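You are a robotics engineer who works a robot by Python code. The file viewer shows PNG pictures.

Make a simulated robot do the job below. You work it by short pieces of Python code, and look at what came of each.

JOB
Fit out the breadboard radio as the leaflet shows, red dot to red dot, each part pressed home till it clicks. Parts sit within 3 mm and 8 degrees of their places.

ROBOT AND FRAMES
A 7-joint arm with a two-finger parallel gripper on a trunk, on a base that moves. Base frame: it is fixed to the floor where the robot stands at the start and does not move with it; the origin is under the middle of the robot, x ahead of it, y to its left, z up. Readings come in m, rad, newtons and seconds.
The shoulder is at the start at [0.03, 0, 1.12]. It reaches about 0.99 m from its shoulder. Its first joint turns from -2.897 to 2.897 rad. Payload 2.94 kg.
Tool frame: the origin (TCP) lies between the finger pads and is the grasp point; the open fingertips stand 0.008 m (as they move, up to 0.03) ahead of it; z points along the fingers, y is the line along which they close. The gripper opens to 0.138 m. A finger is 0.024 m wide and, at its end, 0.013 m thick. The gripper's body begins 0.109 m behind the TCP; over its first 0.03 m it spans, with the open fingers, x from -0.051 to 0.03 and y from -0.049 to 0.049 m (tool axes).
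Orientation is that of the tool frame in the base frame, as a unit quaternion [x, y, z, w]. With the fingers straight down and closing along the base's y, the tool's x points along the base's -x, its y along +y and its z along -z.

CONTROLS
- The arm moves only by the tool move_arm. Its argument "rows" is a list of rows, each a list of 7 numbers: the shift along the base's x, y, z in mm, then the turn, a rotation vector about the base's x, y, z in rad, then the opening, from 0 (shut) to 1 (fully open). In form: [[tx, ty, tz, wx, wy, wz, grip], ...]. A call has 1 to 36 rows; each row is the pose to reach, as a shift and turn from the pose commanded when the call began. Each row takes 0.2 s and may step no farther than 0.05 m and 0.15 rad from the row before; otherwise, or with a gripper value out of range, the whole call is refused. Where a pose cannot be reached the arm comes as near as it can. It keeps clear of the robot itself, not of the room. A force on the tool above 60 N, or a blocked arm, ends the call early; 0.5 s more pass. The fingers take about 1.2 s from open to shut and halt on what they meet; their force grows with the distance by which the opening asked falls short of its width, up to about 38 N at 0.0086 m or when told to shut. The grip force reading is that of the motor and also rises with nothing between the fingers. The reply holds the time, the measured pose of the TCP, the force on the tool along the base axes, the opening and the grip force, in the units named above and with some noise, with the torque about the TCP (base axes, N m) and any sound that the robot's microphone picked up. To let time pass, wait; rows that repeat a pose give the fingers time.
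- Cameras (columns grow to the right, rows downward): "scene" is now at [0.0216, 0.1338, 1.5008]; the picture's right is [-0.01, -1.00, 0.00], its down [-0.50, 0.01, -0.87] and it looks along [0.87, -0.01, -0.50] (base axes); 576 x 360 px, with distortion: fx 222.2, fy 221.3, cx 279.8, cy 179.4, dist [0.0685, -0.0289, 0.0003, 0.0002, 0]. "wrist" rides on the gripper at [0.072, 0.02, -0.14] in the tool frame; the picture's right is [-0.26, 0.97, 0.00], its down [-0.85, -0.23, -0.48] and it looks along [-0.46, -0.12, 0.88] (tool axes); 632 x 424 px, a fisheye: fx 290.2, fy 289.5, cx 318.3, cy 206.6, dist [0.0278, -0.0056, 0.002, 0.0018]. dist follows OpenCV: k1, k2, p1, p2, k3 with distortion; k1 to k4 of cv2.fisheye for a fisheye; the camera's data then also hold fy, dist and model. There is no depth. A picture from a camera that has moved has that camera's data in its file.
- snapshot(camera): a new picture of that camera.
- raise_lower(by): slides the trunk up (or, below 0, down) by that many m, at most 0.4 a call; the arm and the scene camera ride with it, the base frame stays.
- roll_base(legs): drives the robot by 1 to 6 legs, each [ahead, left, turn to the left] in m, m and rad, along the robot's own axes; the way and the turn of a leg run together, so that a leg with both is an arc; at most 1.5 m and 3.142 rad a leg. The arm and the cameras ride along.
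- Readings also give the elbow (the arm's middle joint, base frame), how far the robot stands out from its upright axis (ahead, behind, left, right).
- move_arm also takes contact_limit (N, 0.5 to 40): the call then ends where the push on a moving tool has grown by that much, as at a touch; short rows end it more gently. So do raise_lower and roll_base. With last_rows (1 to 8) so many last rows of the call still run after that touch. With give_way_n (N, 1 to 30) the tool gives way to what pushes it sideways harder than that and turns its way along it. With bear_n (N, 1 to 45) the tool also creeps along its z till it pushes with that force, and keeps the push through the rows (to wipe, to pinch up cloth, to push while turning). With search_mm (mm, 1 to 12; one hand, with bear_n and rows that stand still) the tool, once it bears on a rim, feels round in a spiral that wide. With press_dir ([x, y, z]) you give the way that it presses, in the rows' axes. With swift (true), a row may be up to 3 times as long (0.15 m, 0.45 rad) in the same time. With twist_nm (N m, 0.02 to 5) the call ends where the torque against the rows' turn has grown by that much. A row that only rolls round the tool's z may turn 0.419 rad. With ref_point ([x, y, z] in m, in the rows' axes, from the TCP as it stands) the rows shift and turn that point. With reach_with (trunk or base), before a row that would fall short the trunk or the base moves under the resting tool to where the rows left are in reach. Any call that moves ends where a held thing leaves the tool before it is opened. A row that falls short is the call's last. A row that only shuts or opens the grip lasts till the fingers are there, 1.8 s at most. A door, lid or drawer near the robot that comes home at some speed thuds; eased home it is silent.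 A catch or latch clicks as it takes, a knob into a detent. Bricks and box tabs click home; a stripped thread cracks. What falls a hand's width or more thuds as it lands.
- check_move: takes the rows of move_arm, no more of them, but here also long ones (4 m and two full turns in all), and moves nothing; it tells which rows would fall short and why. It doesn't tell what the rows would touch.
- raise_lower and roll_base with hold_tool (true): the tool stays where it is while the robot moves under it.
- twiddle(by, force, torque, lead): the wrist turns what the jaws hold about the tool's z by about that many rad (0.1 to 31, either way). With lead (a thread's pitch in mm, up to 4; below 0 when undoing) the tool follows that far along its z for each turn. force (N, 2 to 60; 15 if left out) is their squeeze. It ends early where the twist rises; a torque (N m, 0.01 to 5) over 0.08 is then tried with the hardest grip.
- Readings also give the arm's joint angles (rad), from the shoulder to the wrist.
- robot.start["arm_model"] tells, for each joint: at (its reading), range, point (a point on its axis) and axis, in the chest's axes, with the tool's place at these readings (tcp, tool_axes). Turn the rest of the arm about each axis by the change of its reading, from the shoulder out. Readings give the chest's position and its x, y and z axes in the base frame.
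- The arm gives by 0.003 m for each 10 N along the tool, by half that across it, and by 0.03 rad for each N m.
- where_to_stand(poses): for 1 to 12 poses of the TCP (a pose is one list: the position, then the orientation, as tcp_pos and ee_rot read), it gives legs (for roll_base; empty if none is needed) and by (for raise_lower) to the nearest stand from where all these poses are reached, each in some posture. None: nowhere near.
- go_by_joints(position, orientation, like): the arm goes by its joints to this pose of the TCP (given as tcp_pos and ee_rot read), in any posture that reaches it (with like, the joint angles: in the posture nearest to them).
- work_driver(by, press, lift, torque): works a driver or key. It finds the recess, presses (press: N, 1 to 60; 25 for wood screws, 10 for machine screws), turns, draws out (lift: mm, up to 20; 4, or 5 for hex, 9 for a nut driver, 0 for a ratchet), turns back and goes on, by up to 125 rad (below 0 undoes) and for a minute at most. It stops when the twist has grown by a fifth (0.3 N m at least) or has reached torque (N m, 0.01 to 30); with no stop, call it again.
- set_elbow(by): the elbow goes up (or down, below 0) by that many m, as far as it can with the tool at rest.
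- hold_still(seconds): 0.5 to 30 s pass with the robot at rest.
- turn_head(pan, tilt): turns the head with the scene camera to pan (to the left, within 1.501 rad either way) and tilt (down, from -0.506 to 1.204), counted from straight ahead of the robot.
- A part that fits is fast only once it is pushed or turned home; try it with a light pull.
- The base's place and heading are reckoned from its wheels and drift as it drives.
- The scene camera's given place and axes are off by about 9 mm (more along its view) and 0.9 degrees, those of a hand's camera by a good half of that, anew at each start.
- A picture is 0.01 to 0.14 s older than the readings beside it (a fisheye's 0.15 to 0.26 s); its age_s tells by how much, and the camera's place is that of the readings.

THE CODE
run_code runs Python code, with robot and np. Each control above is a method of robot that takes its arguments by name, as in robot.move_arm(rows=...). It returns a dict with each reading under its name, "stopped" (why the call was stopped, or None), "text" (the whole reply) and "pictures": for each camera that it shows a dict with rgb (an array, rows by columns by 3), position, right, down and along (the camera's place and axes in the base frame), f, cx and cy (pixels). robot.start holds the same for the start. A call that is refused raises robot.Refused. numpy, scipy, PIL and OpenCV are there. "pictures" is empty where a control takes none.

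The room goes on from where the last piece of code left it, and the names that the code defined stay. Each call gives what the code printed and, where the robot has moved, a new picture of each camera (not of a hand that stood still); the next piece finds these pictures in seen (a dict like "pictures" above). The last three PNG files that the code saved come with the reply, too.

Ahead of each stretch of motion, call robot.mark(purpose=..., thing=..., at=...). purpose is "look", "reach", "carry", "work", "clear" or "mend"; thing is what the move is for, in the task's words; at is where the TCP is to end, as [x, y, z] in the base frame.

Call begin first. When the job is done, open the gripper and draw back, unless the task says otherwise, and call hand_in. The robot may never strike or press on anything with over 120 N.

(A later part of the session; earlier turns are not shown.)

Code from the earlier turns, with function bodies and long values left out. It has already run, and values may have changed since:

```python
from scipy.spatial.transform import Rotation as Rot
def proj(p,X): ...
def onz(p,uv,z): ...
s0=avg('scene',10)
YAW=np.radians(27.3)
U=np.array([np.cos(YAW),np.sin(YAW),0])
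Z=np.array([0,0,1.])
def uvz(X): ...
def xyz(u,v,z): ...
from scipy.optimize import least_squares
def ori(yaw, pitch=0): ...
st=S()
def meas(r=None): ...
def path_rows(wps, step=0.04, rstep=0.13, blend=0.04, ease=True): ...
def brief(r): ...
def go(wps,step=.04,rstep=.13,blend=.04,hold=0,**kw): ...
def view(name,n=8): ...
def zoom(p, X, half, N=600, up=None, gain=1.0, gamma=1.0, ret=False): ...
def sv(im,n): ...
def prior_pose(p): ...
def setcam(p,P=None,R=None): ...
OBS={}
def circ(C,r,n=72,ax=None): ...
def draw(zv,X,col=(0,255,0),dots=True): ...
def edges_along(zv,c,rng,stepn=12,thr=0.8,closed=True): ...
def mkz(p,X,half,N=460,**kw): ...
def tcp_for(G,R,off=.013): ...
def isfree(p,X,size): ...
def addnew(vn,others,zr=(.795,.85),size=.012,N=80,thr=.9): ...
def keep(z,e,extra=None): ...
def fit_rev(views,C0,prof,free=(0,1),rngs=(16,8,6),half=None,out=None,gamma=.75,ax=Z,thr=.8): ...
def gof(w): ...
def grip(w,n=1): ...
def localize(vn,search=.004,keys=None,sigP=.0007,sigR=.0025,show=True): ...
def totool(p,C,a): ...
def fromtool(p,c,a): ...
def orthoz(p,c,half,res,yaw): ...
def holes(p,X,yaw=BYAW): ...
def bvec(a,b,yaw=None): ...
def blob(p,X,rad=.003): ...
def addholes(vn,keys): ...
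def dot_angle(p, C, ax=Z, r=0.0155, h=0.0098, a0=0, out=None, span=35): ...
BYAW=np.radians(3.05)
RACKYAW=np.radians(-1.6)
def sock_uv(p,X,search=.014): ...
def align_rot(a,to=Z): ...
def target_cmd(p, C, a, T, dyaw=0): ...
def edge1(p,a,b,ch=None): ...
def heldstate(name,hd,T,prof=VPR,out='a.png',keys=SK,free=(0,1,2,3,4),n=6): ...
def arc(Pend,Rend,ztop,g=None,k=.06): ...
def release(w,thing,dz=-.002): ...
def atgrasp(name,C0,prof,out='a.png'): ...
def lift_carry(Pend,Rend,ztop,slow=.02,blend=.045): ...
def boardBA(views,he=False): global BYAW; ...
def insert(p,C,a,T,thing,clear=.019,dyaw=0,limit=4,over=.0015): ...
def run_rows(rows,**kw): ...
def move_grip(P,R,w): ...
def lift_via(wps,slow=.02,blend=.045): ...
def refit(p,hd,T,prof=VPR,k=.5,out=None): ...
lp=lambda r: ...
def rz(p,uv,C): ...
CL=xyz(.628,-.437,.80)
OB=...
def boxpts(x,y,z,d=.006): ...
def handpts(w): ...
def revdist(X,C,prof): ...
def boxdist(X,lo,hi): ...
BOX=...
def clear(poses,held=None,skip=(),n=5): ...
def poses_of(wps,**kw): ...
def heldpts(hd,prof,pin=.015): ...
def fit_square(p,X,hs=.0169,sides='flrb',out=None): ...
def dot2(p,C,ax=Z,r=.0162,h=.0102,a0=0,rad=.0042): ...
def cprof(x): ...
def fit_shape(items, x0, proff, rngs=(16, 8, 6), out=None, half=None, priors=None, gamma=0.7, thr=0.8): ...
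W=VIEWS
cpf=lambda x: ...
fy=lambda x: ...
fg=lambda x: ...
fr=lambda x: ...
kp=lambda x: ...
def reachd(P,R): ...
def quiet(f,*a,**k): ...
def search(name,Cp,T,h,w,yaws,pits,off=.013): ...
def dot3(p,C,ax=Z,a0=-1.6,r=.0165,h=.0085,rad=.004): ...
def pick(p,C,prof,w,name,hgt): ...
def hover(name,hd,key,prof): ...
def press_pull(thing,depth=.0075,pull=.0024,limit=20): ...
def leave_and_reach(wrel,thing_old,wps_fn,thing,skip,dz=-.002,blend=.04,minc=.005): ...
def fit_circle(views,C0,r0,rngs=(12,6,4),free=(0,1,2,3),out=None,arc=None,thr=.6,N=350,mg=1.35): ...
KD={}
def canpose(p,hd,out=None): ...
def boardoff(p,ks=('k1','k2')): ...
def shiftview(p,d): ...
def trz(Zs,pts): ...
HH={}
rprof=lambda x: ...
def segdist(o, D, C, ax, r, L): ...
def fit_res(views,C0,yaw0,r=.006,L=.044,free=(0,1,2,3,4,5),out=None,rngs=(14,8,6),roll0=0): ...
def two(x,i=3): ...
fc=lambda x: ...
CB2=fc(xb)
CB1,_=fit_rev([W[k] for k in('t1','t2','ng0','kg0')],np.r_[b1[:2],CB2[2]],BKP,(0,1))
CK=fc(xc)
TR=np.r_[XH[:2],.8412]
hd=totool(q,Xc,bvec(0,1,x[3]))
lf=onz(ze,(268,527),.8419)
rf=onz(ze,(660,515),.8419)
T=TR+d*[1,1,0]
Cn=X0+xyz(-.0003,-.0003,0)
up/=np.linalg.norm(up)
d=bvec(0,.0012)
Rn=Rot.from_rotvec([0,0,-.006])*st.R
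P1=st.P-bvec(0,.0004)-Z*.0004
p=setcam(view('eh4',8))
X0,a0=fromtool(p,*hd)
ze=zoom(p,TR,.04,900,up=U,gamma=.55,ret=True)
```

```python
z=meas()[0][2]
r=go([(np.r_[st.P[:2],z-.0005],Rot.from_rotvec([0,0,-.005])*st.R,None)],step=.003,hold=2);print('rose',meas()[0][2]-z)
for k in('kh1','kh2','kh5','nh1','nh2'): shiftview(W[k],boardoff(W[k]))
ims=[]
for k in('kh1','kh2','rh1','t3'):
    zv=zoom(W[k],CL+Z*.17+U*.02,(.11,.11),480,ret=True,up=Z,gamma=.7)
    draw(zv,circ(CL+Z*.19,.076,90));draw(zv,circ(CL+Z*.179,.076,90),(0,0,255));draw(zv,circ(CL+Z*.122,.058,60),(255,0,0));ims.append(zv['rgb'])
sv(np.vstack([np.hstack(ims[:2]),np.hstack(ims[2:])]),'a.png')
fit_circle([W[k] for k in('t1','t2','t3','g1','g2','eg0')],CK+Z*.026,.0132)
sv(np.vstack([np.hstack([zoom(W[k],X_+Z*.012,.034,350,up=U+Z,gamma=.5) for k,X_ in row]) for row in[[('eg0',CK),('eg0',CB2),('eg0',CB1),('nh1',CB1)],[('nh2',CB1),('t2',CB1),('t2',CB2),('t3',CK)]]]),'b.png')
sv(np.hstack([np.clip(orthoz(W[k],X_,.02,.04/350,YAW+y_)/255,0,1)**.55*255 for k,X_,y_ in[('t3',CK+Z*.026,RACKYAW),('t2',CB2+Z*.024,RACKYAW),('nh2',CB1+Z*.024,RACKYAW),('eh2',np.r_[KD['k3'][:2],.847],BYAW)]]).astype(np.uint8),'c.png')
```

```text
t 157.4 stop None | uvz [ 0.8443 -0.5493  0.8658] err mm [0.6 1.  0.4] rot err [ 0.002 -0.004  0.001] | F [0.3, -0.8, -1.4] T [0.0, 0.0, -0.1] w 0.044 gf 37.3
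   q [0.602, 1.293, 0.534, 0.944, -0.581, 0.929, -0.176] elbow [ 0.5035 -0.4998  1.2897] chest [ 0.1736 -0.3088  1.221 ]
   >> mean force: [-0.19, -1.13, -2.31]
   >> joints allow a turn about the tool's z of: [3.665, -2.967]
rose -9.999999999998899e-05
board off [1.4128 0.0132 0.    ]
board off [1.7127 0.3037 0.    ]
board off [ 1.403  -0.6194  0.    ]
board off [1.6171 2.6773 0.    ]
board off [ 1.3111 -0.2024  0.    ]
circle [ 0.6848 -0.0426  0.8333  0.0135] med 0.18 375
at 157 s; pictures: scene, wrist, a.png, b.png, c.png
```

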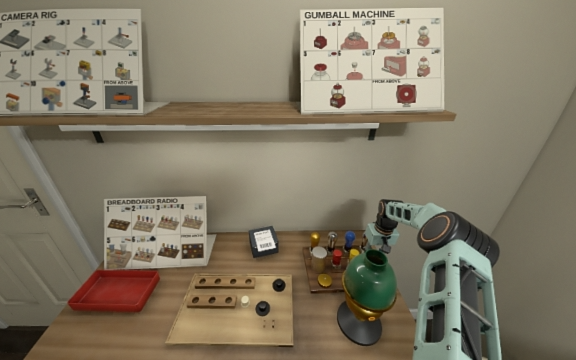

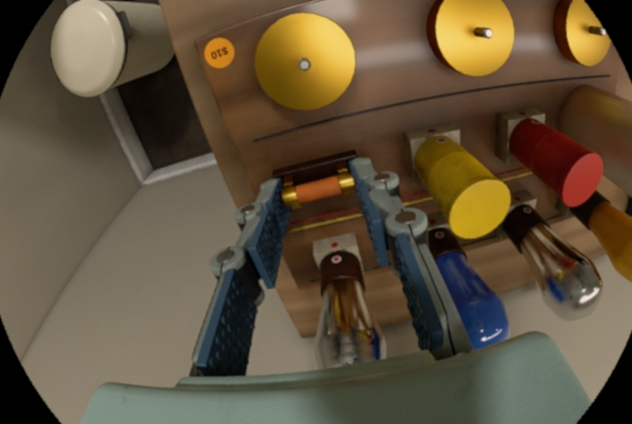

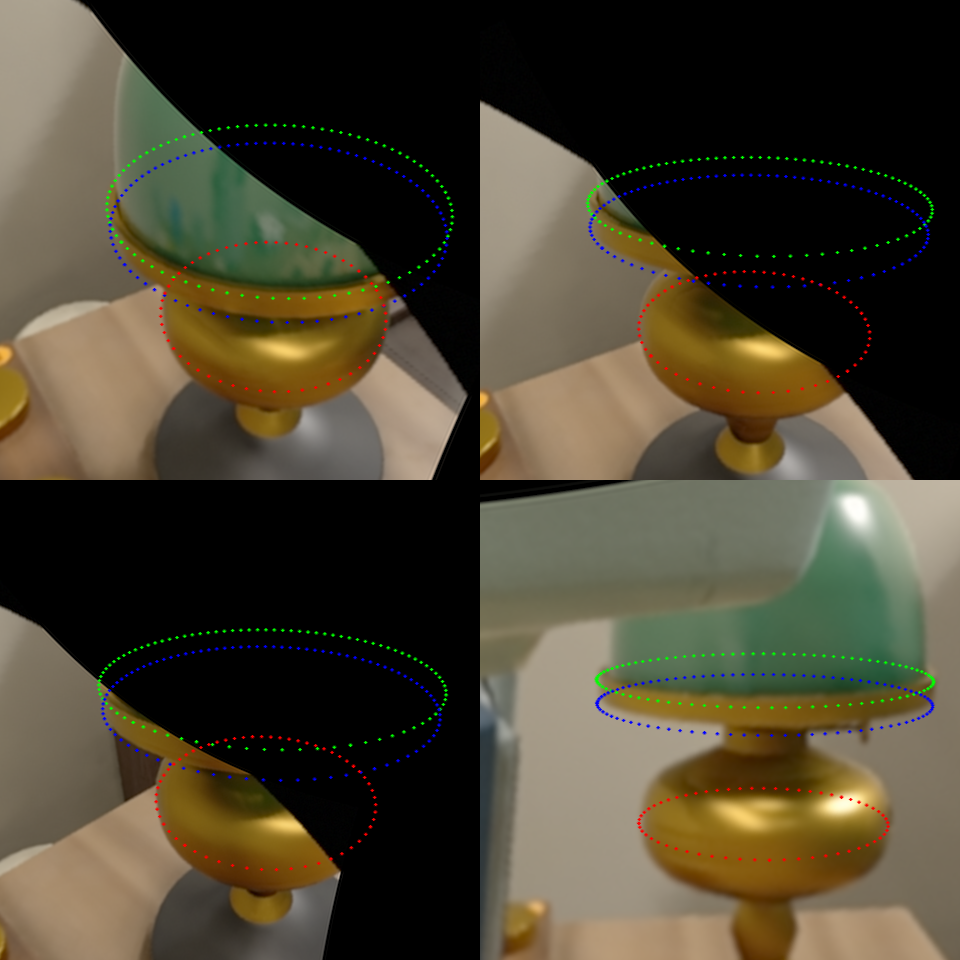

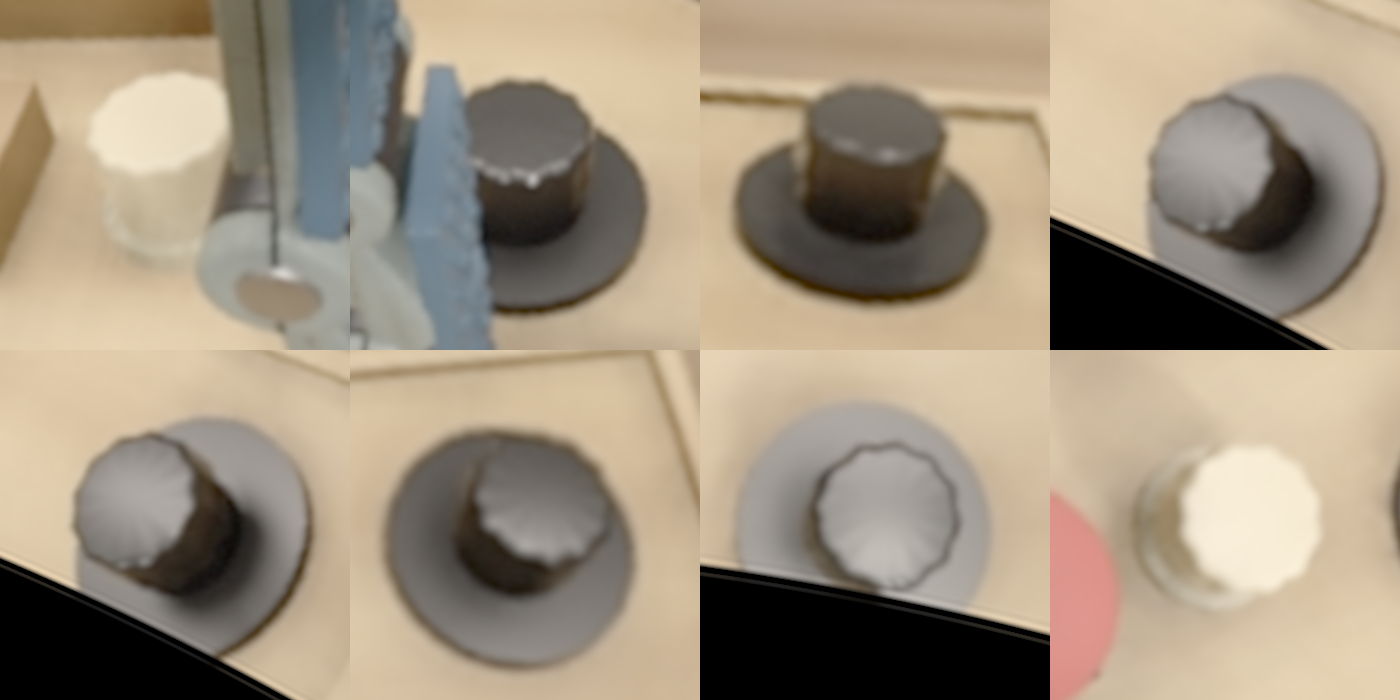

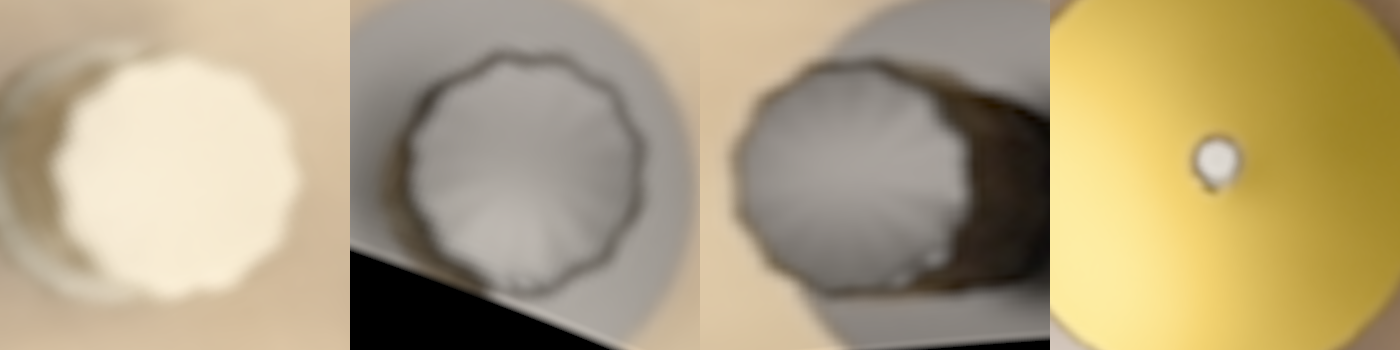

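```python
fit_circle([W[k] for k in('t1','t2','t3','g1','g2','ng0')],CB2+Z*.025,.0135,rngs=(8,6,4),thr=.3)
for k in('k1','k2','k3'):
    print(k)
    for pit in(5,10):
        for yw in dict(k1=(-15,-45,-75),k2=(-75,-90,-105,-135,-165,165,105,75),k3=(-105,-75,15,45,75))[k]:
            R=ori(BYAW+np.radians(yw),np.radians(pit));P=tcp_for(KD[k]+Z*.017,R,.021)
            print(' ',pit,yw,'%.3f'%reachd(P,R),quiet(clear,[(P+Z*z,R,.038) for z in(0,.02,.05)],skip=(k,'board'),n=3)[1])
```

```text
circle [ 0.6654 -0.1078  0.8326  0.0132] med 0.23 352
k1
  5 -15 0.538 clear: lamp 19mm(body,0), c1 27mm(finger,0), k2 41mm(finger,0)
  5 -45 0.543 clear: c1 10mm(finger,0), lamp 32mm(body,0), k2 44mm(finger,0)
  5 -75 0.554 clear: c1 6mm(finger,0), lamp 28mm(body,0), c2 56mm(finger,0)
  10 -15 0.513 clear: lamp 11mm(body,0), c1 27mm(finger,1), k2 41mm(finger,0)
  10 -45 0.525 clear: c1 13mm(finger,1), lamp 32mm(body,0), k2 44mm(finger,0)
  10 -75 0.547 clear: c1 6mm(finger,1), lamp 30mm(body,0), c2 56mm(finger,1)
k2
  5 -75 0.570 clear: lamp 2mm(body,0), c2 25mm(finger,0), c3 31mm(finger,0)
  5 -90 0.576 clear: lamp 10mm(body,0), c2 23mm(finger,0), c3 26mm(finger,0)
  5 -105 0.583 clear: lamp 9mm(body,0), c3 25mm(finger,0), c2 27mm(finger,0)
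  5 -135 0.595 clear: lamp -4mm(body,0), c3 23mm(finger,0), c2 43mm(finger,0)
  5 -165 0.604 clear: lamp 11mm(body,0), c3 31mm(finger,0), k1 41mm(finger,0)
  5 165 0.608 clear: lamp 18mm(body,0), c2 31mm(finger,0), k1 41mm(finger,0)
  5 105 0.596 clear: lamp 2mm(body,0), c2 25mm(finger,0), c3 27mm(finger,0)
  5 75 0.584 clear: lamp 9mm(body,0), c3 25mm(finger,0), c2 31mm(finger,0)
  10 -75 0.558 clear: lamp 2mm(body,0), c2 25mm(finger,0), c3 33mm(finger,1)
  10 -90 0.571 clear: lamp 10mm(body,0), c2 22mm(finger,0), c3 27mm(finger,0)
  10 -105 0.584 clear: lamp 9mm(body,0), c2 25mm(finger,0), c3 25mm(finger,0)
  10 -135 0.609 clear: lamp 4mm(body,0), c3 22mm(finger,0), c2 39mm(finger,0)
  10 -165 0.627 clear: lamp 23mm(body,0), c3 29mm(finger,0), k1 41mm(finger,0)
  10 165 0.633 clear: c2 29mm(finger,0), lamp 30mm(body,0), k3 41mm(finger,0)
  10 105 0.611 clear: lamp 4mm(body,0), c3 24mm(finger,0), c2 25mm(finger,0)
  10 75 0.587 clear: lamp 9mm(body,0), c3 25mm(finger,0), c2 33mm(finger,1)
k3
  5 -105 0.614 clear: lamp 39mm(body,0), c3 51mm(finger,0), k2 60mm(finger,0)
  5 -75 0.602 clear: lamp 29mm(cam,0), c3 40mm(finger,0), k2 60mm(finger,0)
  5 15 0.600 clear: lamp 24mm(cam,0), k2 41mm(finger,0), c3 60mm(finger,2)
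  5 45 0.611 clear: k2 45mm(finger,0), lamp 51mm(body,0), c3 71mm(finger,2)
  5 75 0.624 clear: lamp 40mm(body,0), c3 56mm(finger,0), k2 58mm(finger,0)
  10 -105 0.612 clear: lamp 37mm(body,0), c3 47mm(finger,0), k2 60mm(finger,0)
  10 -75 0.587 clear: lamp 27mm(cam,0), c3 39mm(finger,0), k2 60mm(finger,0)
  10 15 0.582 clear: lamp 24mm(cam,0), k2 41mm(finger,0), c3 60mm(finger,1)
  10 45 0.604 clear: k2 44mm(finger,0), lamp 51mm(body,0), c3 70mm(finger,1)
  10 75 0.630 clear: lamp 44mm(body,0), c3 56mm(finger,1), k2 58mm(finger,0)
at 157 s; pictures: none, as the robot has not moved
```

```python
def flute(p,C,r0):
    zv=mkz(p,C,.02,400,up=U);e=edges_along(zv,proj(zv,circ(C,r0,720)),12,3,.3);X=np.array([uvz(q-C) for q in onz(zv,e,C[2])])
    th=np.arctan2(X[:,1],X[:,0]);rr=np.hypot(X[:,0],X[:,1]);A=np.c_[np.ones(len(th)),np.cos(th),np.sin(th),np.cos(12*th),np.sin(12*th)]
    s=least_squares(lambda c:(A@c-rr)/.0002,[r0,0,0,0,0],loss='cauchy',x_scale=.001).x
    return round(np.degrees(np.arctan2(s[4],s[3]))/12,1),round(np.hypot(s[3],s[4])*1000,2)
print('cream',[flute(W[k],CK+Z*.026,.0135) for k in('t1','t3','g1','g2')])
print('b2',[flute(W[k],CB2+Z*.025,.0135) for k in('t2','t3','g1','eg0')])
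print('b1',[flute(W[k],CB1+Z*.025,.0135) for k in('t2','nh1','nh2','eg0')])
for uv in[(432,365),(625,548),(1028,540)]:
    print([np.round(onz(s0,(430+uv[0]/8,190+uv[1]/8),1.0036+h)-[.3383,-.3162,1.0036],3) for h in(.17,.185)])
CB1[2]=CB2[2]=CK[2]=.8068
BKP=[(.0257,0),(.0257,.004),(.0135,.006),(.0135,.026),(0,.02601)];CKP=[(.0158,0),(.0158,.004),(.0135,.006),(.0135,.026),(0,.02601)]
PITk=np.radians(8)
```

```text
cream [(np.float64(-5.6), np.float64(0.24)), (np.float64(-5.5), np.float64(0.29)), (np.float64(-5.8), np.float64(0.36)), (np.float64(-5.1), np.float64(0.34))]
b2 [(np.float64(11.1), np.float64(0.24)), (np.float64(13.8), np.float64(0.2)), (np.float64(10.8), np.float64(0.27)), (np.float64(13.7), np.float64(0.22))]
b1 [(np.float64(-12.1), np.float64(0.22)), (np.float64(9.9), np.float64(0.43)), (np.float64(-10.1), np.float64(0.09)), (np.float64(-6.7), np.float64(0.08))]
[array([0.023, 0.037, 0.17 ]), array([0.007, 0.056, 0.185])]
[array([-0.034,  0.04 ,  0.17 ]), array([-0.047,  0.059,  0.185])]
[array([-0.034, -0.053,  0.17 ]), array([-0.047, -0.03 ,  0.185])]
at 157 s; pictures: none, as the robot has not moved
```

```python
RGn=ori(np.radians(-80),PITk)
PG=tcp_for(CB1+Z*.018,RGn,.021)-xyz(.0008,.0008,-.0012)
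if leave_and_reach(.054,'resistor',lambda:[(np.r_[st.P[:2],.98],st.R,st.g),(xyz(.83,-.29,.975),None,None),(np.r_[PG[:2],.94],RGn,gof(.044)),(PG,RGn,None)],'black knob',('tray','b1','board'),dz=0):
    p=setcam(view('bg0',8));localize('bg0');C,_=fit_rev([p],CB1,BKP,(0,1),out='a.png');print(totool(p,C,Z))
```

```text
clear: c3 12mm(finger,0), s1 29mm(finger,21), s2 35mm(finger,15), c1 39mm(finger,25), k3 39mm(finger,0)
t 158.4 stop None | uvz [ 0.8435 -0.5511  0.8672] err mm [-0.2 -0.8  1.8] rot err [ 0.002 -0.004 -0.001] | F [-0.5, 0.3, 0.6] T [0.01, -0.03, 0.01] w 0.0538 gf 0.1
   q [0.604, 1.292, 0.534, 0.946, -0.579, 0.93, -0.176] elbow [ 0.5038 -0.498   1.2913] chest [ 0.1735 -0.3086  1.2211]
   >> mean force: [0.11, 0.01, -0.91]
   >> joints allow a turn about the tool's z of: [3.665, -2.967]
t 162.2 stop None | uvz [ 0.7542 -0.1614  0.8495] err mm [0.2 1.5 2.7] rot err [-0.004  0.005 -0.001] | F [0.1, 0.0, -0.5] T [-0.02, 0.0, 0.03] w 0.045 gf 0.1
   q [-0.255, 1.059, 0.126, 1.41, -0.377, 0.737, 1.995] elbow [ 0.5239 -0.2245  1.369 ] chest [ 0.1735 -0.3085  1.2211]
   >> joints allow a turn about the tool's z of: [1.92, -5.411]
known matched 1
bg0 n 1 d [ 0.0008  0.      0.0008  0.0013 -0.0004 -0.0013] res 3.65 pose-cmd [0.0012 0.0006 0.0021]
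fit [ 0.7557 -0.1628  0.8068] tilt deg [0. 0.] med mm 0.11 n 54
(array([0.0052, 0.0006, 0.0417]), array([-0.14  , -0.0044, -0.9901]))
at 162 s; pictures: scene, wrist, a.png
```

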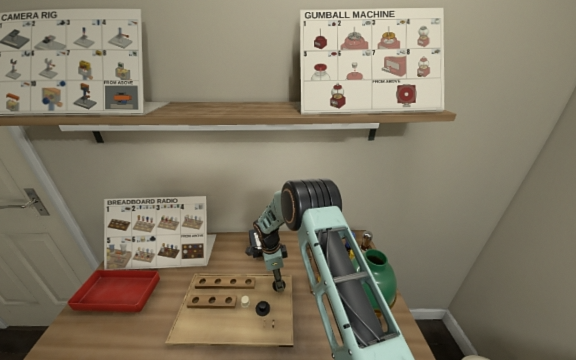

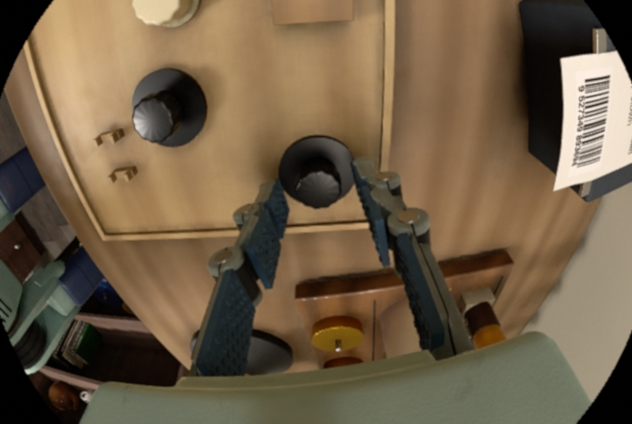

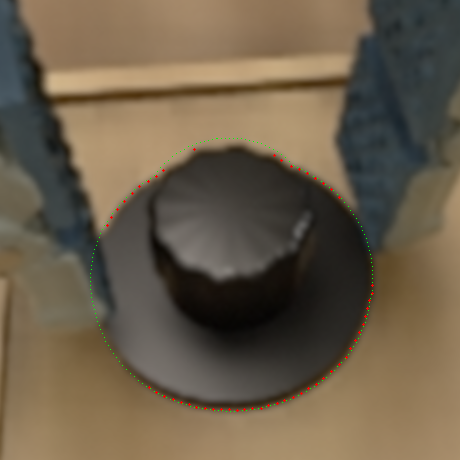

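```python
for k in OBS: OBS[k].pop('bg0',None)
p=W['bg0'];setcam(p,*prior_pose(p))
kp2=lambda x:[(x[4],0),(x[4],x[5]),(.0133,x[5]+1e-5),(.0133,x[6]),(0,x[6]+1e-5)]
f1=lambda x:xyz(x[0],x[1],.8068);f2=lambda x:xyz(x[2],x[3],.8068)
x=fit_shape([(W[k],f2) for k in('t1','t3','g1','g2','ng0')]+[(W[k],f1) for k in('t1','t2','ng0','kg0','eg0','nh1','nh2')],np.r_[uvz(CB1)[:2],uvz(CB2)[:2],.0257,.004,.025],kp2,rngs=(10,6),out='b.png')
CB1=f1(x);CB2=f2(x);BKP=kp2(x)
A,_=fit_rev([p],CB1,BKP,(0,1));B,_=fit_rev([p],CB2,BKP,(0,1));print(uvz(A-CB1)*1000,uvz(B-CB2)*1000,np.linalg.norm(A-B)/np.linalg.norm(CB1-CB2))
fit_rev([p],CB1,BKP,(0,1,2));fit_rev([p],CB2,BKP,(0,1,2))
print(uvz(quiet(fit_circle,[p],KD['k1'],.0269,free=(0,1),arc=(95,265))[0][0]-KD['k1'])*1000)
print(totool(p,A,Z))
```

```text
[ 0.7556 -0.1652  0.6656 -0.108   0.0256  0.0052  0.0254] med 0.2664871154200877
fit [ 0.755  -0.1622  0.8068] tilt deg [0. 0.] med mm 0.12 n 58
fit [ 0.6664 -0.1058  0.8068] tilt deg [0. 0.] med mm 0.31 n 91
[-0.6189  3.0559  0.    ] [0.7972 2.1831 0.    ] 0.9844031728638666
fit [ 0.7546 -0.1638  0.8028] tilt deg [0. 0.] med mm 0.09 n 71
fit [ 0.6653 -0.1063  0.8037] tilt deg [0. 0.] med mm 0.08 n 95
[-5.6919  1.1107  0.    ]
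(array([0.0055, 0.0007, 0.0409]), array([-0.1407, -0.0055, -0.99  ]))
at 162 s; pictures: b.png
```

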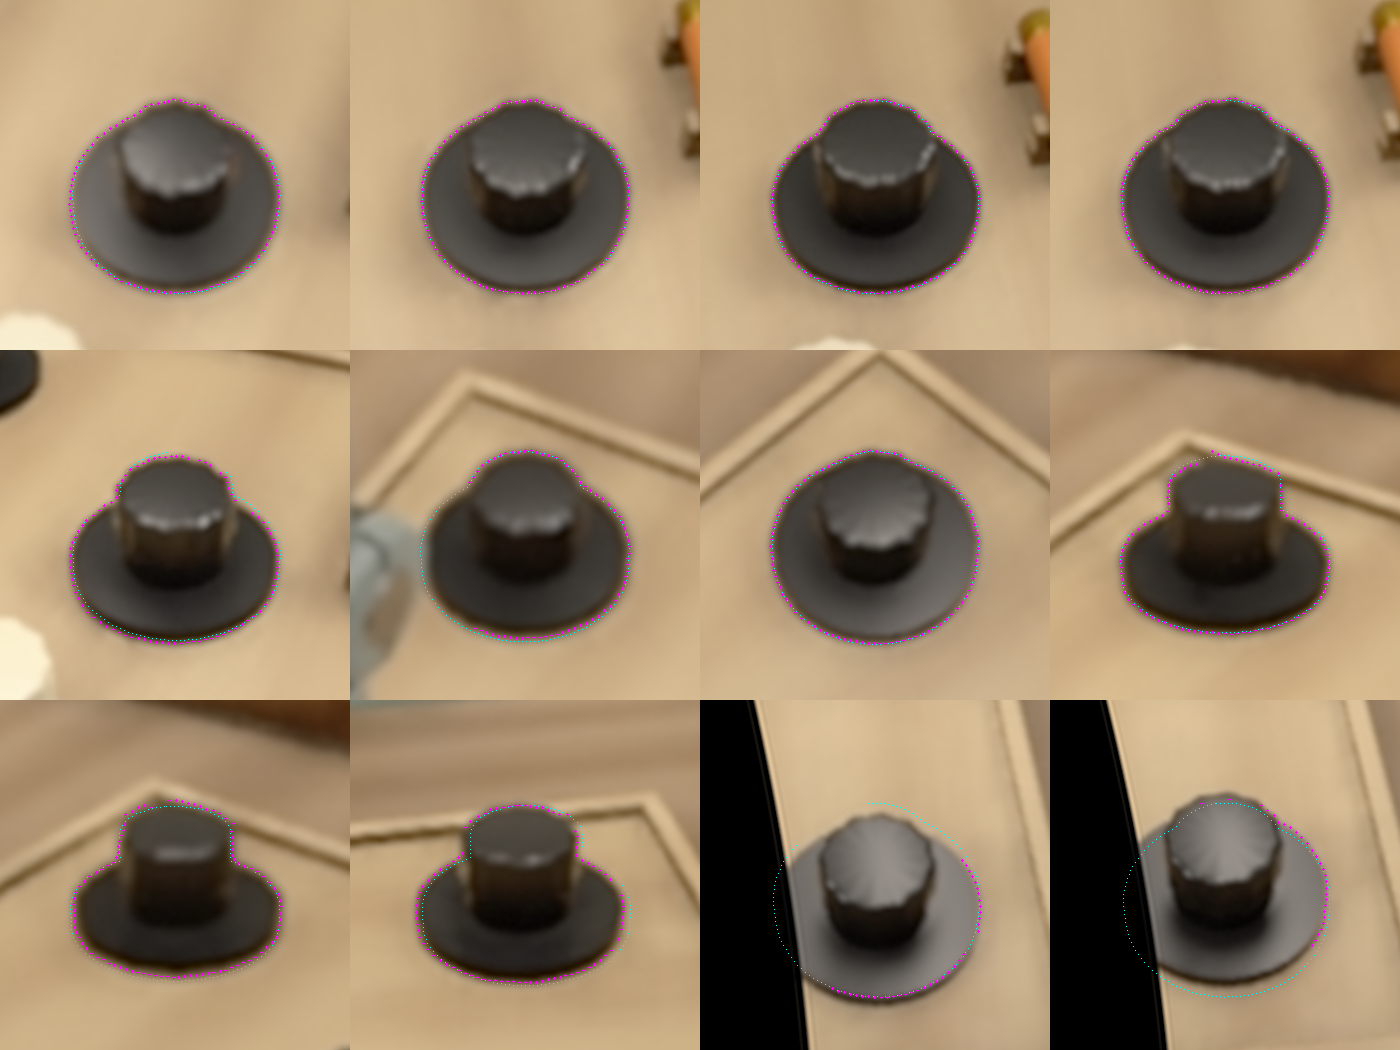

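```python
A,_=fit_rev([p],CB1-Z*.0033,BKP,(0,1));c,a=totool(p,A,Z);print(c)
r=move_grip(st.P-Z*.0035+st.R.apply([0,c[1]+a[1]*.018,0]),st.R,.0185)
q=setcam(view('bg1',8))
B0,_=fit_rev([p],CB2-Z*.003,BKP,(0,1,2));B1,_=fit_rev([q],CB2-Z*.003,BKP,(0,1,2))
A2,_=fit_rev([q],A,BKP,(0,1,2));A1,_=fit_rev([q],A,BKP,(0,1),out='b.png');hd=totool(q,A1,Z);print(hd,totool(q,A2,Z)[0])
RP=ori(BYAW+np.radians(-100),PITk);T=KD['k3'];Pt=T-RP.apply(hd[0])
wps=[(np.r_[st.P[:2],.95],st.R,None),(xyz(.79,-.3,.975),RP,None),(xyz(.795,-.5,.975),RP,None),(np.r_[Pt[:2],.96],RP,None),(Pt+Z*.024,RP,None)]
d=clear(poses_of(wps,blend=.04),heldpts(hd,BKP,0),skip=('tray','b1'))
ok=robot.check_move(rows=path_rows(wps,blend=.04))['text'];print(ok)
if d>.008 and ok.startswith('every') and .024<st.last['gripper_width']<.03:
    robot.mark(purpose='carry',thing='black knob',at=list(map(float,Pt)))
    r=lift_via(wps,blend=.04,slow=.012)
    p=setcam(view('bh1',8));C0,a0=fromtool(p,*hd)
    C,a=fit_rev([p],C0,BKP,(0,1),ax=a0,out='a.png');fit_rev([p],C0,BKP,(0,1,2),ax=a0);print(uvz(C0),uvz(a0))
```

```text
fit [ 0.7547 -0.1634  0.8035] tilt deg [0. 0.] med mm 0.13 n 70
[0.0048 0.0002 0.0443]
t 163.5 stop None | uvz [ 0.7554 -0.163   0.8454] err mm [ 1.2 -0.2  2.1] rot err [-0.003  0.003 -0.001] | F [-0.4, 0.6, -0.2] T [0.03, 0.0, 0.02] w 0.0276 gf 37.0
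   q [-0.253, 1.063, 0.124, 1.412, -0.377, 0.73, 1.993] elbow [ 0.5215 -0.2252  1.3626] chest [ 0.1735 -0.3086  1.2211]
   >> mean force: [-0.02, -0.4, 0.02]
   >> joints allow a turn about the tool's z of: [1.92, -5.411]
fit [ 0.6652 -0.1063  0.8036] tilt deg [0. 0.] med mm 0.08 n 96
fit [ 0.6658 -0.1066  0.8076] tilt deg [0. 0.] med mm 0.06 n 98
fit [ 0.7544 -0.1642  0.807 ] tilt deg [0. 0.] med mm 0.07 n 51
fit [ 0.7542 -0.1656  0.8035] tilt deg [0. 0.] med mm 0.12 n 46
(array([ 0.0032, -0.0007,  0.0412]), array([-0.1417, -0.0037, -0.9899])) [ 0.004  -0.0002  0.0375]
clear: k3 14mm(held,36), c1 27mm(held,15), board 37mm(held,36), lamp 38mm(body,36), c2 39mm(held,22)
every row is in reach
t 167.6 stop None | uvz [ 0.7726 -0.5392  0.9044] err mm [0.9 2.3 3.9] rot err [-0.001 -0.001 -0.005] | F [-1.2, 0.9, -0.4] T [-0.01, -0.03, -0.01] w 0.0276 gf 36.7
   q [0.368, 1.012, 0.087, 1.295, -0.288, 0.827, 1.559] elbow [ 0.5033 -0.4215  1.3819] chest [ 0.1734 -0.3086  1.2205]
   >> joints allow a turn about the tool's z of: [2.094, -4.887]
fit [ 0.772  -0.5426  0.8618] tilt deg [0. 0.] med mm 0.14 n 46
fit [ 0.7725 -0.5413  0.8652] tilt deg [0. 0.] med mm 0.1 n 52
[ 0.7719 -0.5426  0.8618] [-0.0056 -0.0006  1.    ]
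at 168 s; pictures: scene, wrist, b.png, a.png
```

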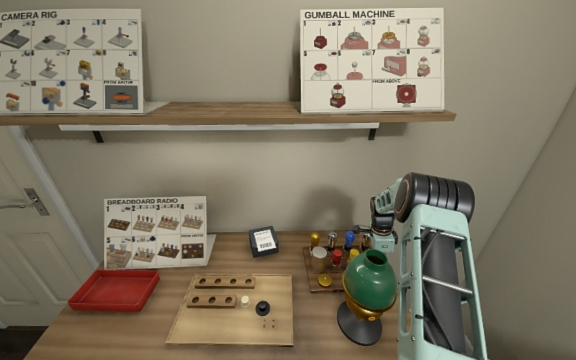

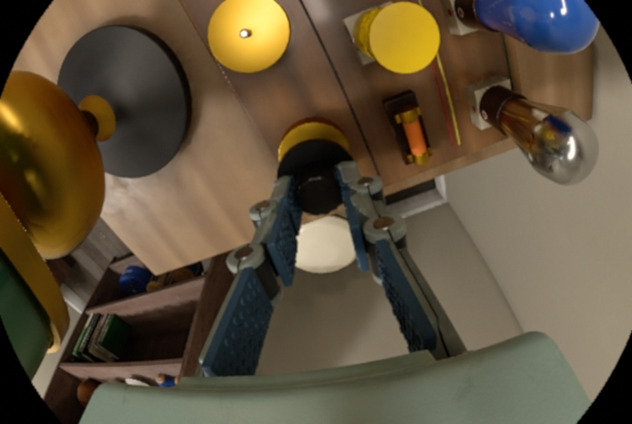

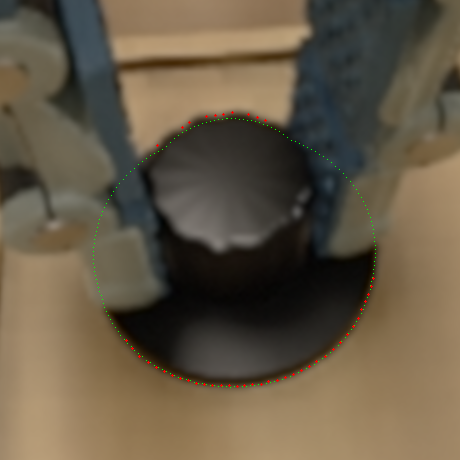

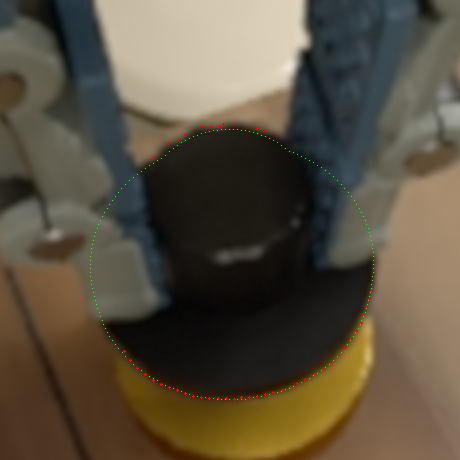

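```python
A1,_=fit_rev([q],np.r_[A2[:2],.8072],BKP,(0,1));hd=totool(q,A1,Z);print(hd)
r=robot.hold_still(seconds=.5);st.last=r;brief(r)
def knobhover(name,hd,key,prof,others):
    p=setcam(view(name,8));C0,a0=fromtool(p,*hd)
    C,a=fit_rev([p],C0,prof,(0,1),ax=a0,out='a.png',rngs=(8,5),thr=.5);print('in-hand change mm',uvz(C-C0)*1000,'axis',uvz(a0))
    for k in others:
        X,_=quiet(fit_circle,[p],KD[k],.0269,free=(0,1),arc=(95,265))[0];print(k,'off',uvz(X-KD[k])*1000)
    X,_=fit_circle([p],KD[key],.0269,free=(0,1),arc=(-75,75),rngs=(10,5,4),out='b.png');print(key,'near arc off',uvz(X-KD[key])*1000)
    print('knob-nominal',uvz(C-KD[key])*1000)
    return p,C,a0,X
p,C,a,X=knobhover('bh2',hd,'k3',BKP,('k2',))
for v in('yh1','yh2','rh2','eh2'):
    for k in('k3',):
        Xn=quiet(fit_circle,[W[v]],KD[k],.0269,free=(0,1),arc=(-75,75),rngs=(10,5,4))[0][0];Xf=quiet(fit_circle,[W[v]],KD[k],.0269,free=(0,1),arc=(95,265))[0][0];print(v,'near-far',uvz(Xn-Xf)*1000)
```

```text
fit [ 0.7544 -0.1641  0.8072] tilt deg [0. 0.] med mm 0.09 n 51
(array([ 0.0041, -0.0002,  0.0374]), array([-0.1417, -0.0037, -0.9899]))
t 168.1 stop None | uvz [ 0.7727 -0.5397  0.9044] err mm [0.9 1.8 3.9] rot err [-0.001 -0.001 -0.003] | F [0.2, -0.7, -0.5] T [-0.01, -0.01, 0.01] w 0.0276 gf 37.5
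   q [0.368, 1.012, 0.087, 1.293, -0.286, 0.827, 1.559] elbow [ 0.5033 -0.4215  1.3819] chest [ 0.1745 -0.3085  1.2194]
   >> mean force: [-0.32, -0.01, -0.62]
fit [ 0.7727 -0.5416  0.8655] tilt deg [0. 0.] med mm 0.09 n 51
in-hand change mm [0.0538 0.0001 0.    ] axis [-0.0057 -0.0006  1.    ]
k2 off [-0.0224 -0.0133  0.    ]
circle [ 0.7707 -0.5427  0.8352  0.0269] med 0.12 75
k3 near arc off [-0.1109  1.3189  0.    ]
knob-nominal [ 1.8507  2.4078 30.3196]
yh1 near-far [-0.1604  0.1114  0.    ]
yh2 near-far [-0.0998  0.5935  0.    ]
rh2 near-far [-0.0865  0.5932  0.    ]
eh2 near-far [ 0.5   -0.101  0.   ]
at 168 s; pictures: scene, wrist, a.png, b.png
```

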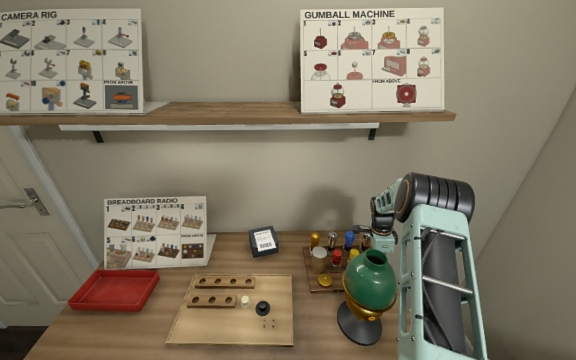

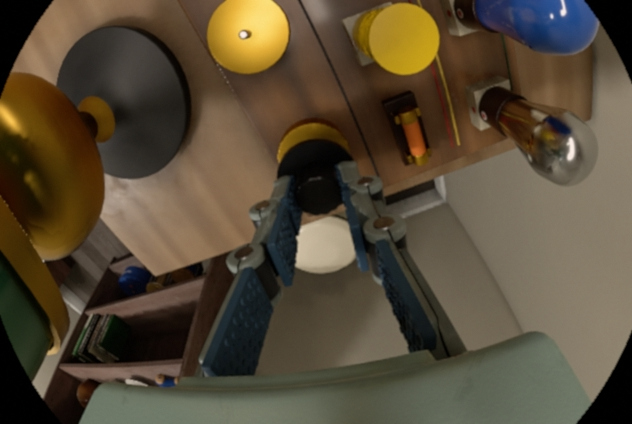

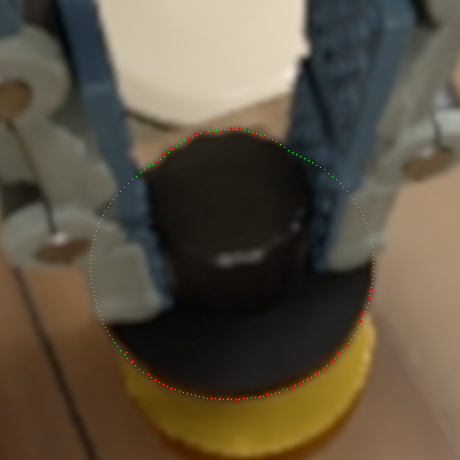

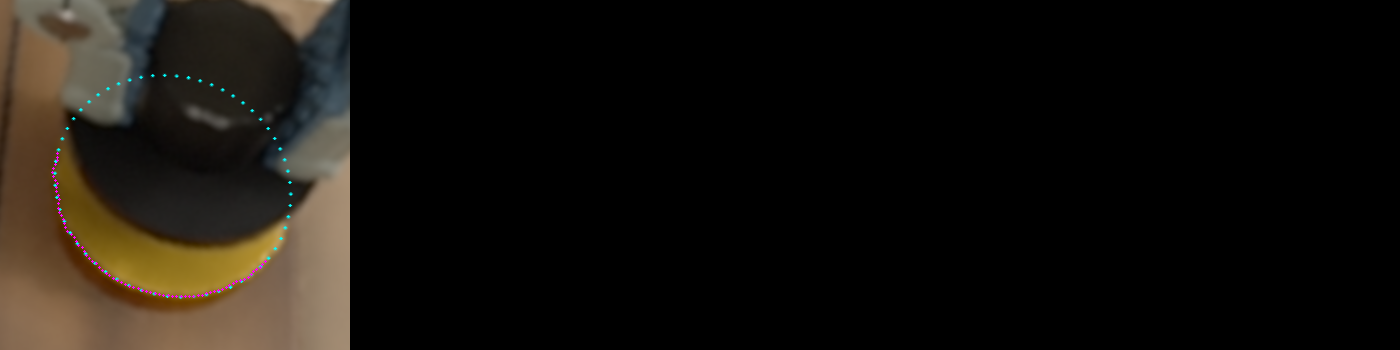

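```python
KD['k3']=xyz(.7708,-.5431,.8357);KD['k1']=xyz(.7604,-.3432,.8358)
T=KD['k3']
if insert(p,C,a,T,'black knob',clear=.019,over=.0015): press_pull('black knob',pull=.002)
p,C,a,X=knobhover('bh3',hd,'k3',BKP,('k2',))
```

```text
t 171.0 stop stopped in row 12: the force on the tool changed by as much as was asked; the commanded pose now lies on the row's line, as far along as the tool got | uvz [ 0.7724 -0.5412  0.8739] err mm [2.3 1.8 0. ] rot err [ 0.001 -0.001 -0.007] | F [-1.1, 2.9, -1.3] T [0.06, -0.19, 0.02] w 0.0276 gf 37.6
   q [0.363, 1.068, 0.073, 1.278, -0.286, 0.792, 1.56] elbow [ 0.5151 -0.4254  1.3618] chest [ 0.1745 -0.3083  1.2194]
   >> joints allow a turn about the tool's z of: [2.094, -4.887]
   >> heard: snap
   >> stopped in row 12: the force on the tool changed by as much as was asked; the commanded pose now lies on the row's line, as far along as the tool got
height over seat mm 3.3
fit [ 0.7711 -0.5434  0.8365] tilt deg [0. 0.] med mm 0.11 n 50
in-hand change mm [ 0.0213 -0.1504  0.    ] axis [ 0.0003 -0.0015  1.    ]
k2 off [ 0.083  -0.4528  0.    ]
circle [ 0.7711 -0.5452  0.8357  0.0269] med 0.18 59
k3 near arc off [ 0.2831 -2.0915  0.    ]
knob-nominal [ 0.3497 -0.3197  0.7582]
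at 171 s; pictures: scene, wrist, a.png, b.png
```

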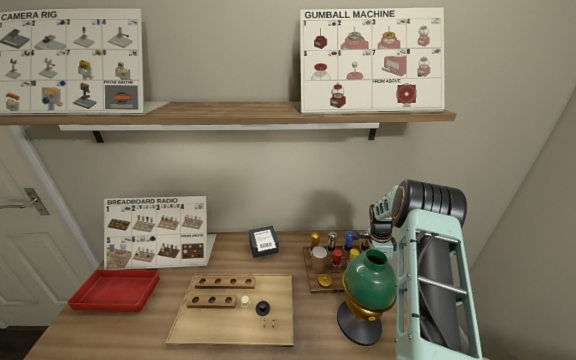

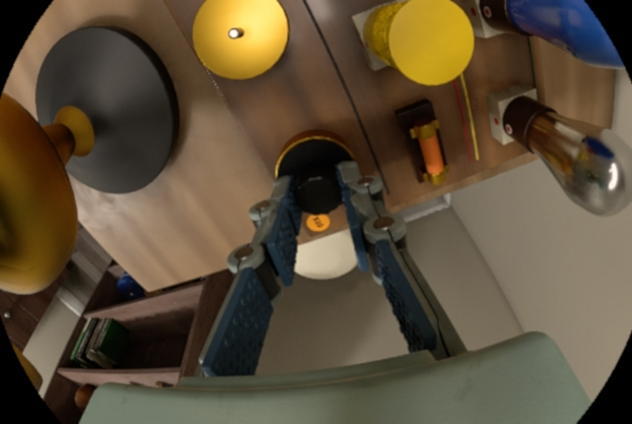

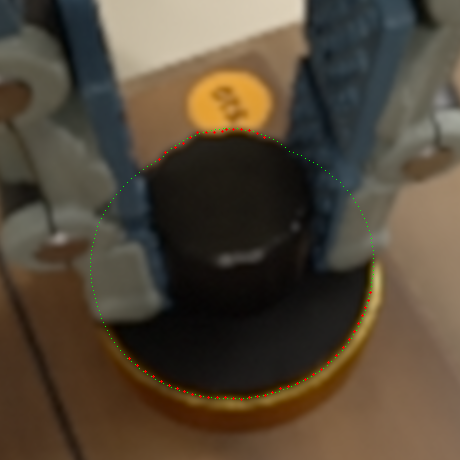

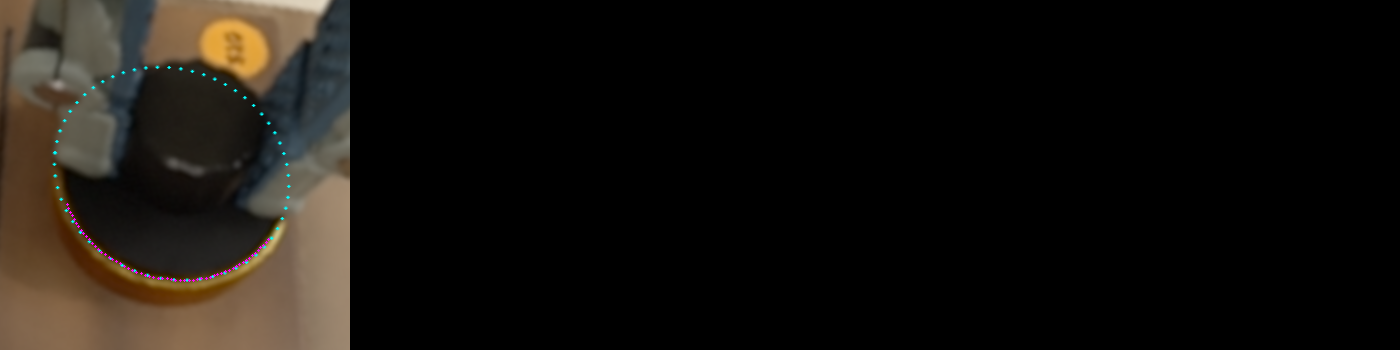

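```python
press_pull('black knob',pull=.0015)
okp=st.last['mean force'][2]<-1.5
del OB['b1'];OB['k3']=(np.r_[KD['k3'][:2],.822],[(.027,0),(.027,.02),(.014,.0201),(.014,.04),(0,.04)])
RGn=ori(np.radians(-66),PITk)
BOX['rack']=((.665,-.008,.8),(.713,.162,.827));BOX['rack2']=((.738,-.07,.8),(.79,.162,.827))
PG=tcp_for(CK+Z*.018,RGn,.021)-xyz(.001,.001,0)
if okp and leave_and_reach(.042,'black knob',lambda:[(np.r_[st.P[:2],.93],st.R,st.g),(xyz(.795,-.5,.96),st.R,None),(xyz(.79,-.3,.96),st.R,None),(np.r_[PG[:2],.92],RGn,gof(.042)),(PG,RGn,None)],'cream knob',('tray','ck','k3','board'),dz=-.0015):
    p=setcam(view('cg0',8));Ct,_=fit_circle([p],CK+Z*.0262,.0135,free=(0,1),out='a.png',rngs=(25,10,6))
    fit_circle([p],Ct,.0135,free=(0,1,2));fit_rev([p],CB2,BKP,(0,1,2));print(totool(p,Ct-Z*.0262,Z))
```

```text
t 171.6 stop None | uvz [ 0.7724 -0.5412  0.8739] err mm [ 2.3  1.8 -1.5] rot err [ 0.001 -0.001 -0.007] | F [0.7, 2.5, -2.9] T [0.06, -0.11, -0.03] w 0.0276 gf 37.3
   q [0.365, 1.066, 0.073, 1.279, -0.284, 0.791, 1.559] elbow [ 0.5159 -0.4262  1.3653] chest [ 0.1749 -0.3084  1.2194]
   >> mean force: [1.53, 3.04, -3.52]
   >> joints allow a turn about the tool's z of: [2.094, -4.887]
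pull [1.53, 3.04, -3.52] rose mm 0.0
clear: rack 10mm(finger,44), b2 14mm(finger,44), rack2 18mm(finger,43), c1 23mm(finger,20), c3 32mm(finger,7)
t 172.8 stop None | uvz [ 0.7699 -0.5436  0.8748] err mm [-0.2 -0.6  0.9] rot err [ 0.001 -0.001 -0.007] | F [-0.5, 0.5, -0.1] T [0.03, 0.0, -0.04] w 0.042 gf 0.0
   q [0.367, 1.068, 0.073, 1.278, -0.284, 0.792, 1.555] elbow [ 0.5154 -0.4259  1.3648] chest [ 0.1744 -0.3086  1.2194]
   >> mean force: [0.71, 0.86, -0.58]
   >> joints allow a turn about the tool's z of: [2.094, -4.887]
t 176.9 stop None | uvz [ 0.6842 -0.0404  0.8465] err mm [1.4 0.6 0.9] rot err [-0.003  0.001 -0.003] | F [0.5, 0.1, 0.8] T [-0.03, -0.01, 0.0] w 0.042 gf 0.0
   q [-0.476, 1.025, 0.162, 1.504, -0.445, 0.691, 2.063] elbow [ 0.4934 -0.1582  1.3776] chest [ 0.1743 -0.3085  1.2196]
   >> joints allow a turn about the tool's z of: [1.92, -5.411]
circle [ 0.6857 -0.0421  0.833   0.0135] med 0.23 73
circle [ 0.6856 -0.0422  0.8329  0.0135] med 0.19 69
fit [ 0.6665 -0.109   0.8046] tilt deg [0. 0.] med mm 0.07 n 38
(array([0.0034, 0.0015, 0.0388]), array([-0.141, -0.003, -0.99 ]))
at 177 s; pictures: scene, wrist, a.png
```

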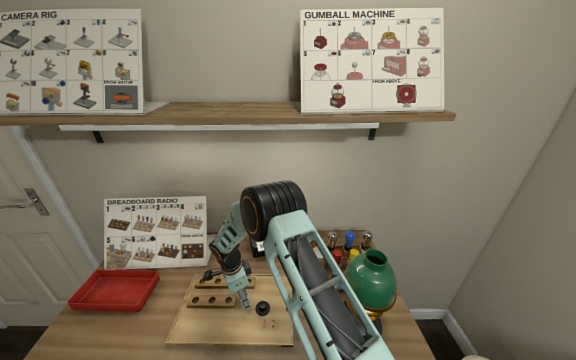

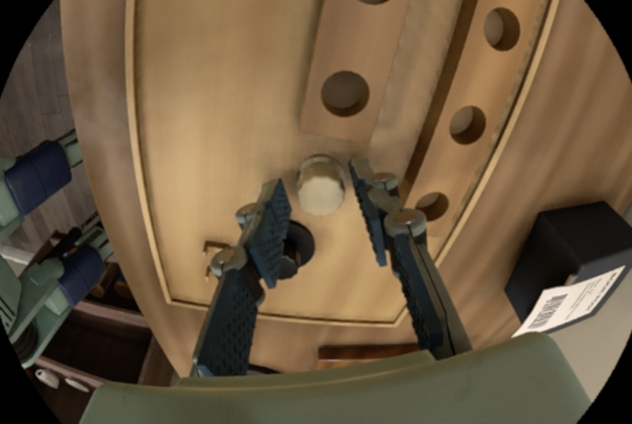

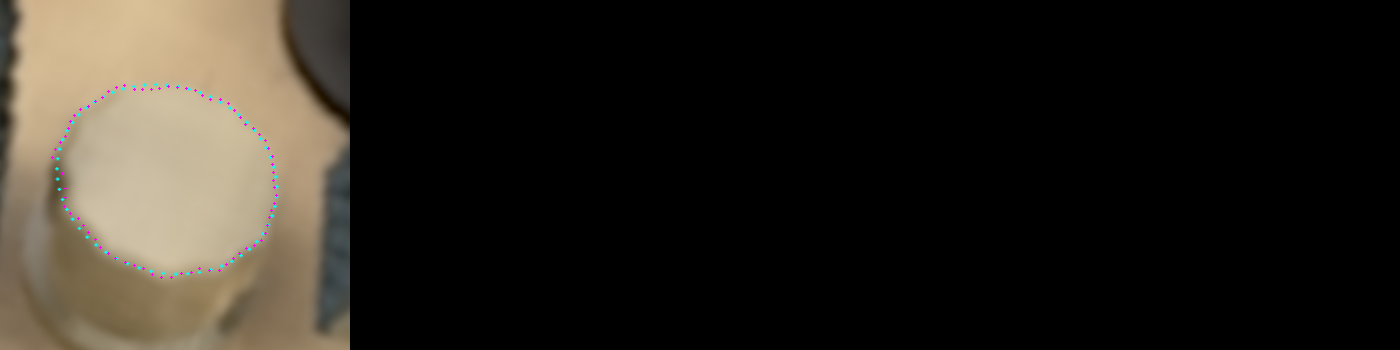

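```python
ims=[]
for k in('bh2','bh3'):
    zv=zoom(W[k],CL+Z*.16+U*.03,(.09,.09),480,ret=True,up=Z,gamma=.7)
    draw(zv,circ(CL+Z*.192,.077,120));draw(zv,circ(CL+Z*.176,.077,120),(0,0,255));draw(zv,circ(CL+Z*.122,.06,60),(255,0,0));ims.append(zv['rgb'])
sv(np.hstack(ims),'c.png')
r=move_grip(st.P+st.R.apply([0,.0014,0]),st.R,.0185)
q=setcam(view('cg1',8));Ct,_=fit_circle([q],Ct,.0135,free=(0,1),out='a.png',rngs=(20,10,6));hd=totool(q,Ct-Z*.0262,Z);print(hd)
RP=ori(BYAW+np.radians(-98),np.radians(8));T=KD['k2'];Pt=T-RP.apply(hd[0])
wps=[(np.r_[st.P[:2],.93],st.R,None),(xyz(.785,-.29,.975),RP,None),(np.r_[Pt[:2],.96]+U*.012,RP,None),(Pt+Z*.023,RP,None)]
d=clear(poses_of(wps,blend=.04),heldpts(hd,CKP,0),skip=('tray','ck'));clear([(Pt,RP,.04)],skip=('k2','board'))
print(robot.check_move(rows=path_rows(wps,blend=.04))['text'])
```

```text
t 178.0 stop None | uvz [ 0.6855 -0.0412  0.8471] err mm [ 1.4 -0.8  1.5] rot err [-0.003  0.001 -0.003] | F [0.1, 0.3, 0.2] T [0.0, 0.0, -0.02] w 0.0281 gf 30.9
   q [-0.476, 1.025, 0.162, 1.501, -0.443, 0.693, 2.061] elbow [ 0.4934 -0.1582  1.3776] chest [ 0.1745 -0.3085  1.2196]
   >> mean force: [0.32, 0.05, -0.03]
   >> joints allow a turn about the tool's z of: [1.92, -5.411]
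circle [ 0.6848 -0.0428  0.833   0.0135] med 0.23 42
(array([ 0.0036, -0.0008,  0.0397]), array([-0.1408, -0.0025, -0.99  ]))
clear: k2 13mm(held,37), rack 16mm(finger,0), lamp 18mm(body,37), b2 22mm(finger,0), c1 27mm(held,26)
clear: lamp 11mm(body,0), c2 23mm(finger,0), c3 23mm(finger,0), k3 59mm(finger,0), k1 64mm(finger,0)
every row is in reach
at 178 s; pictures: scene, wrist, c.png, a.png
```

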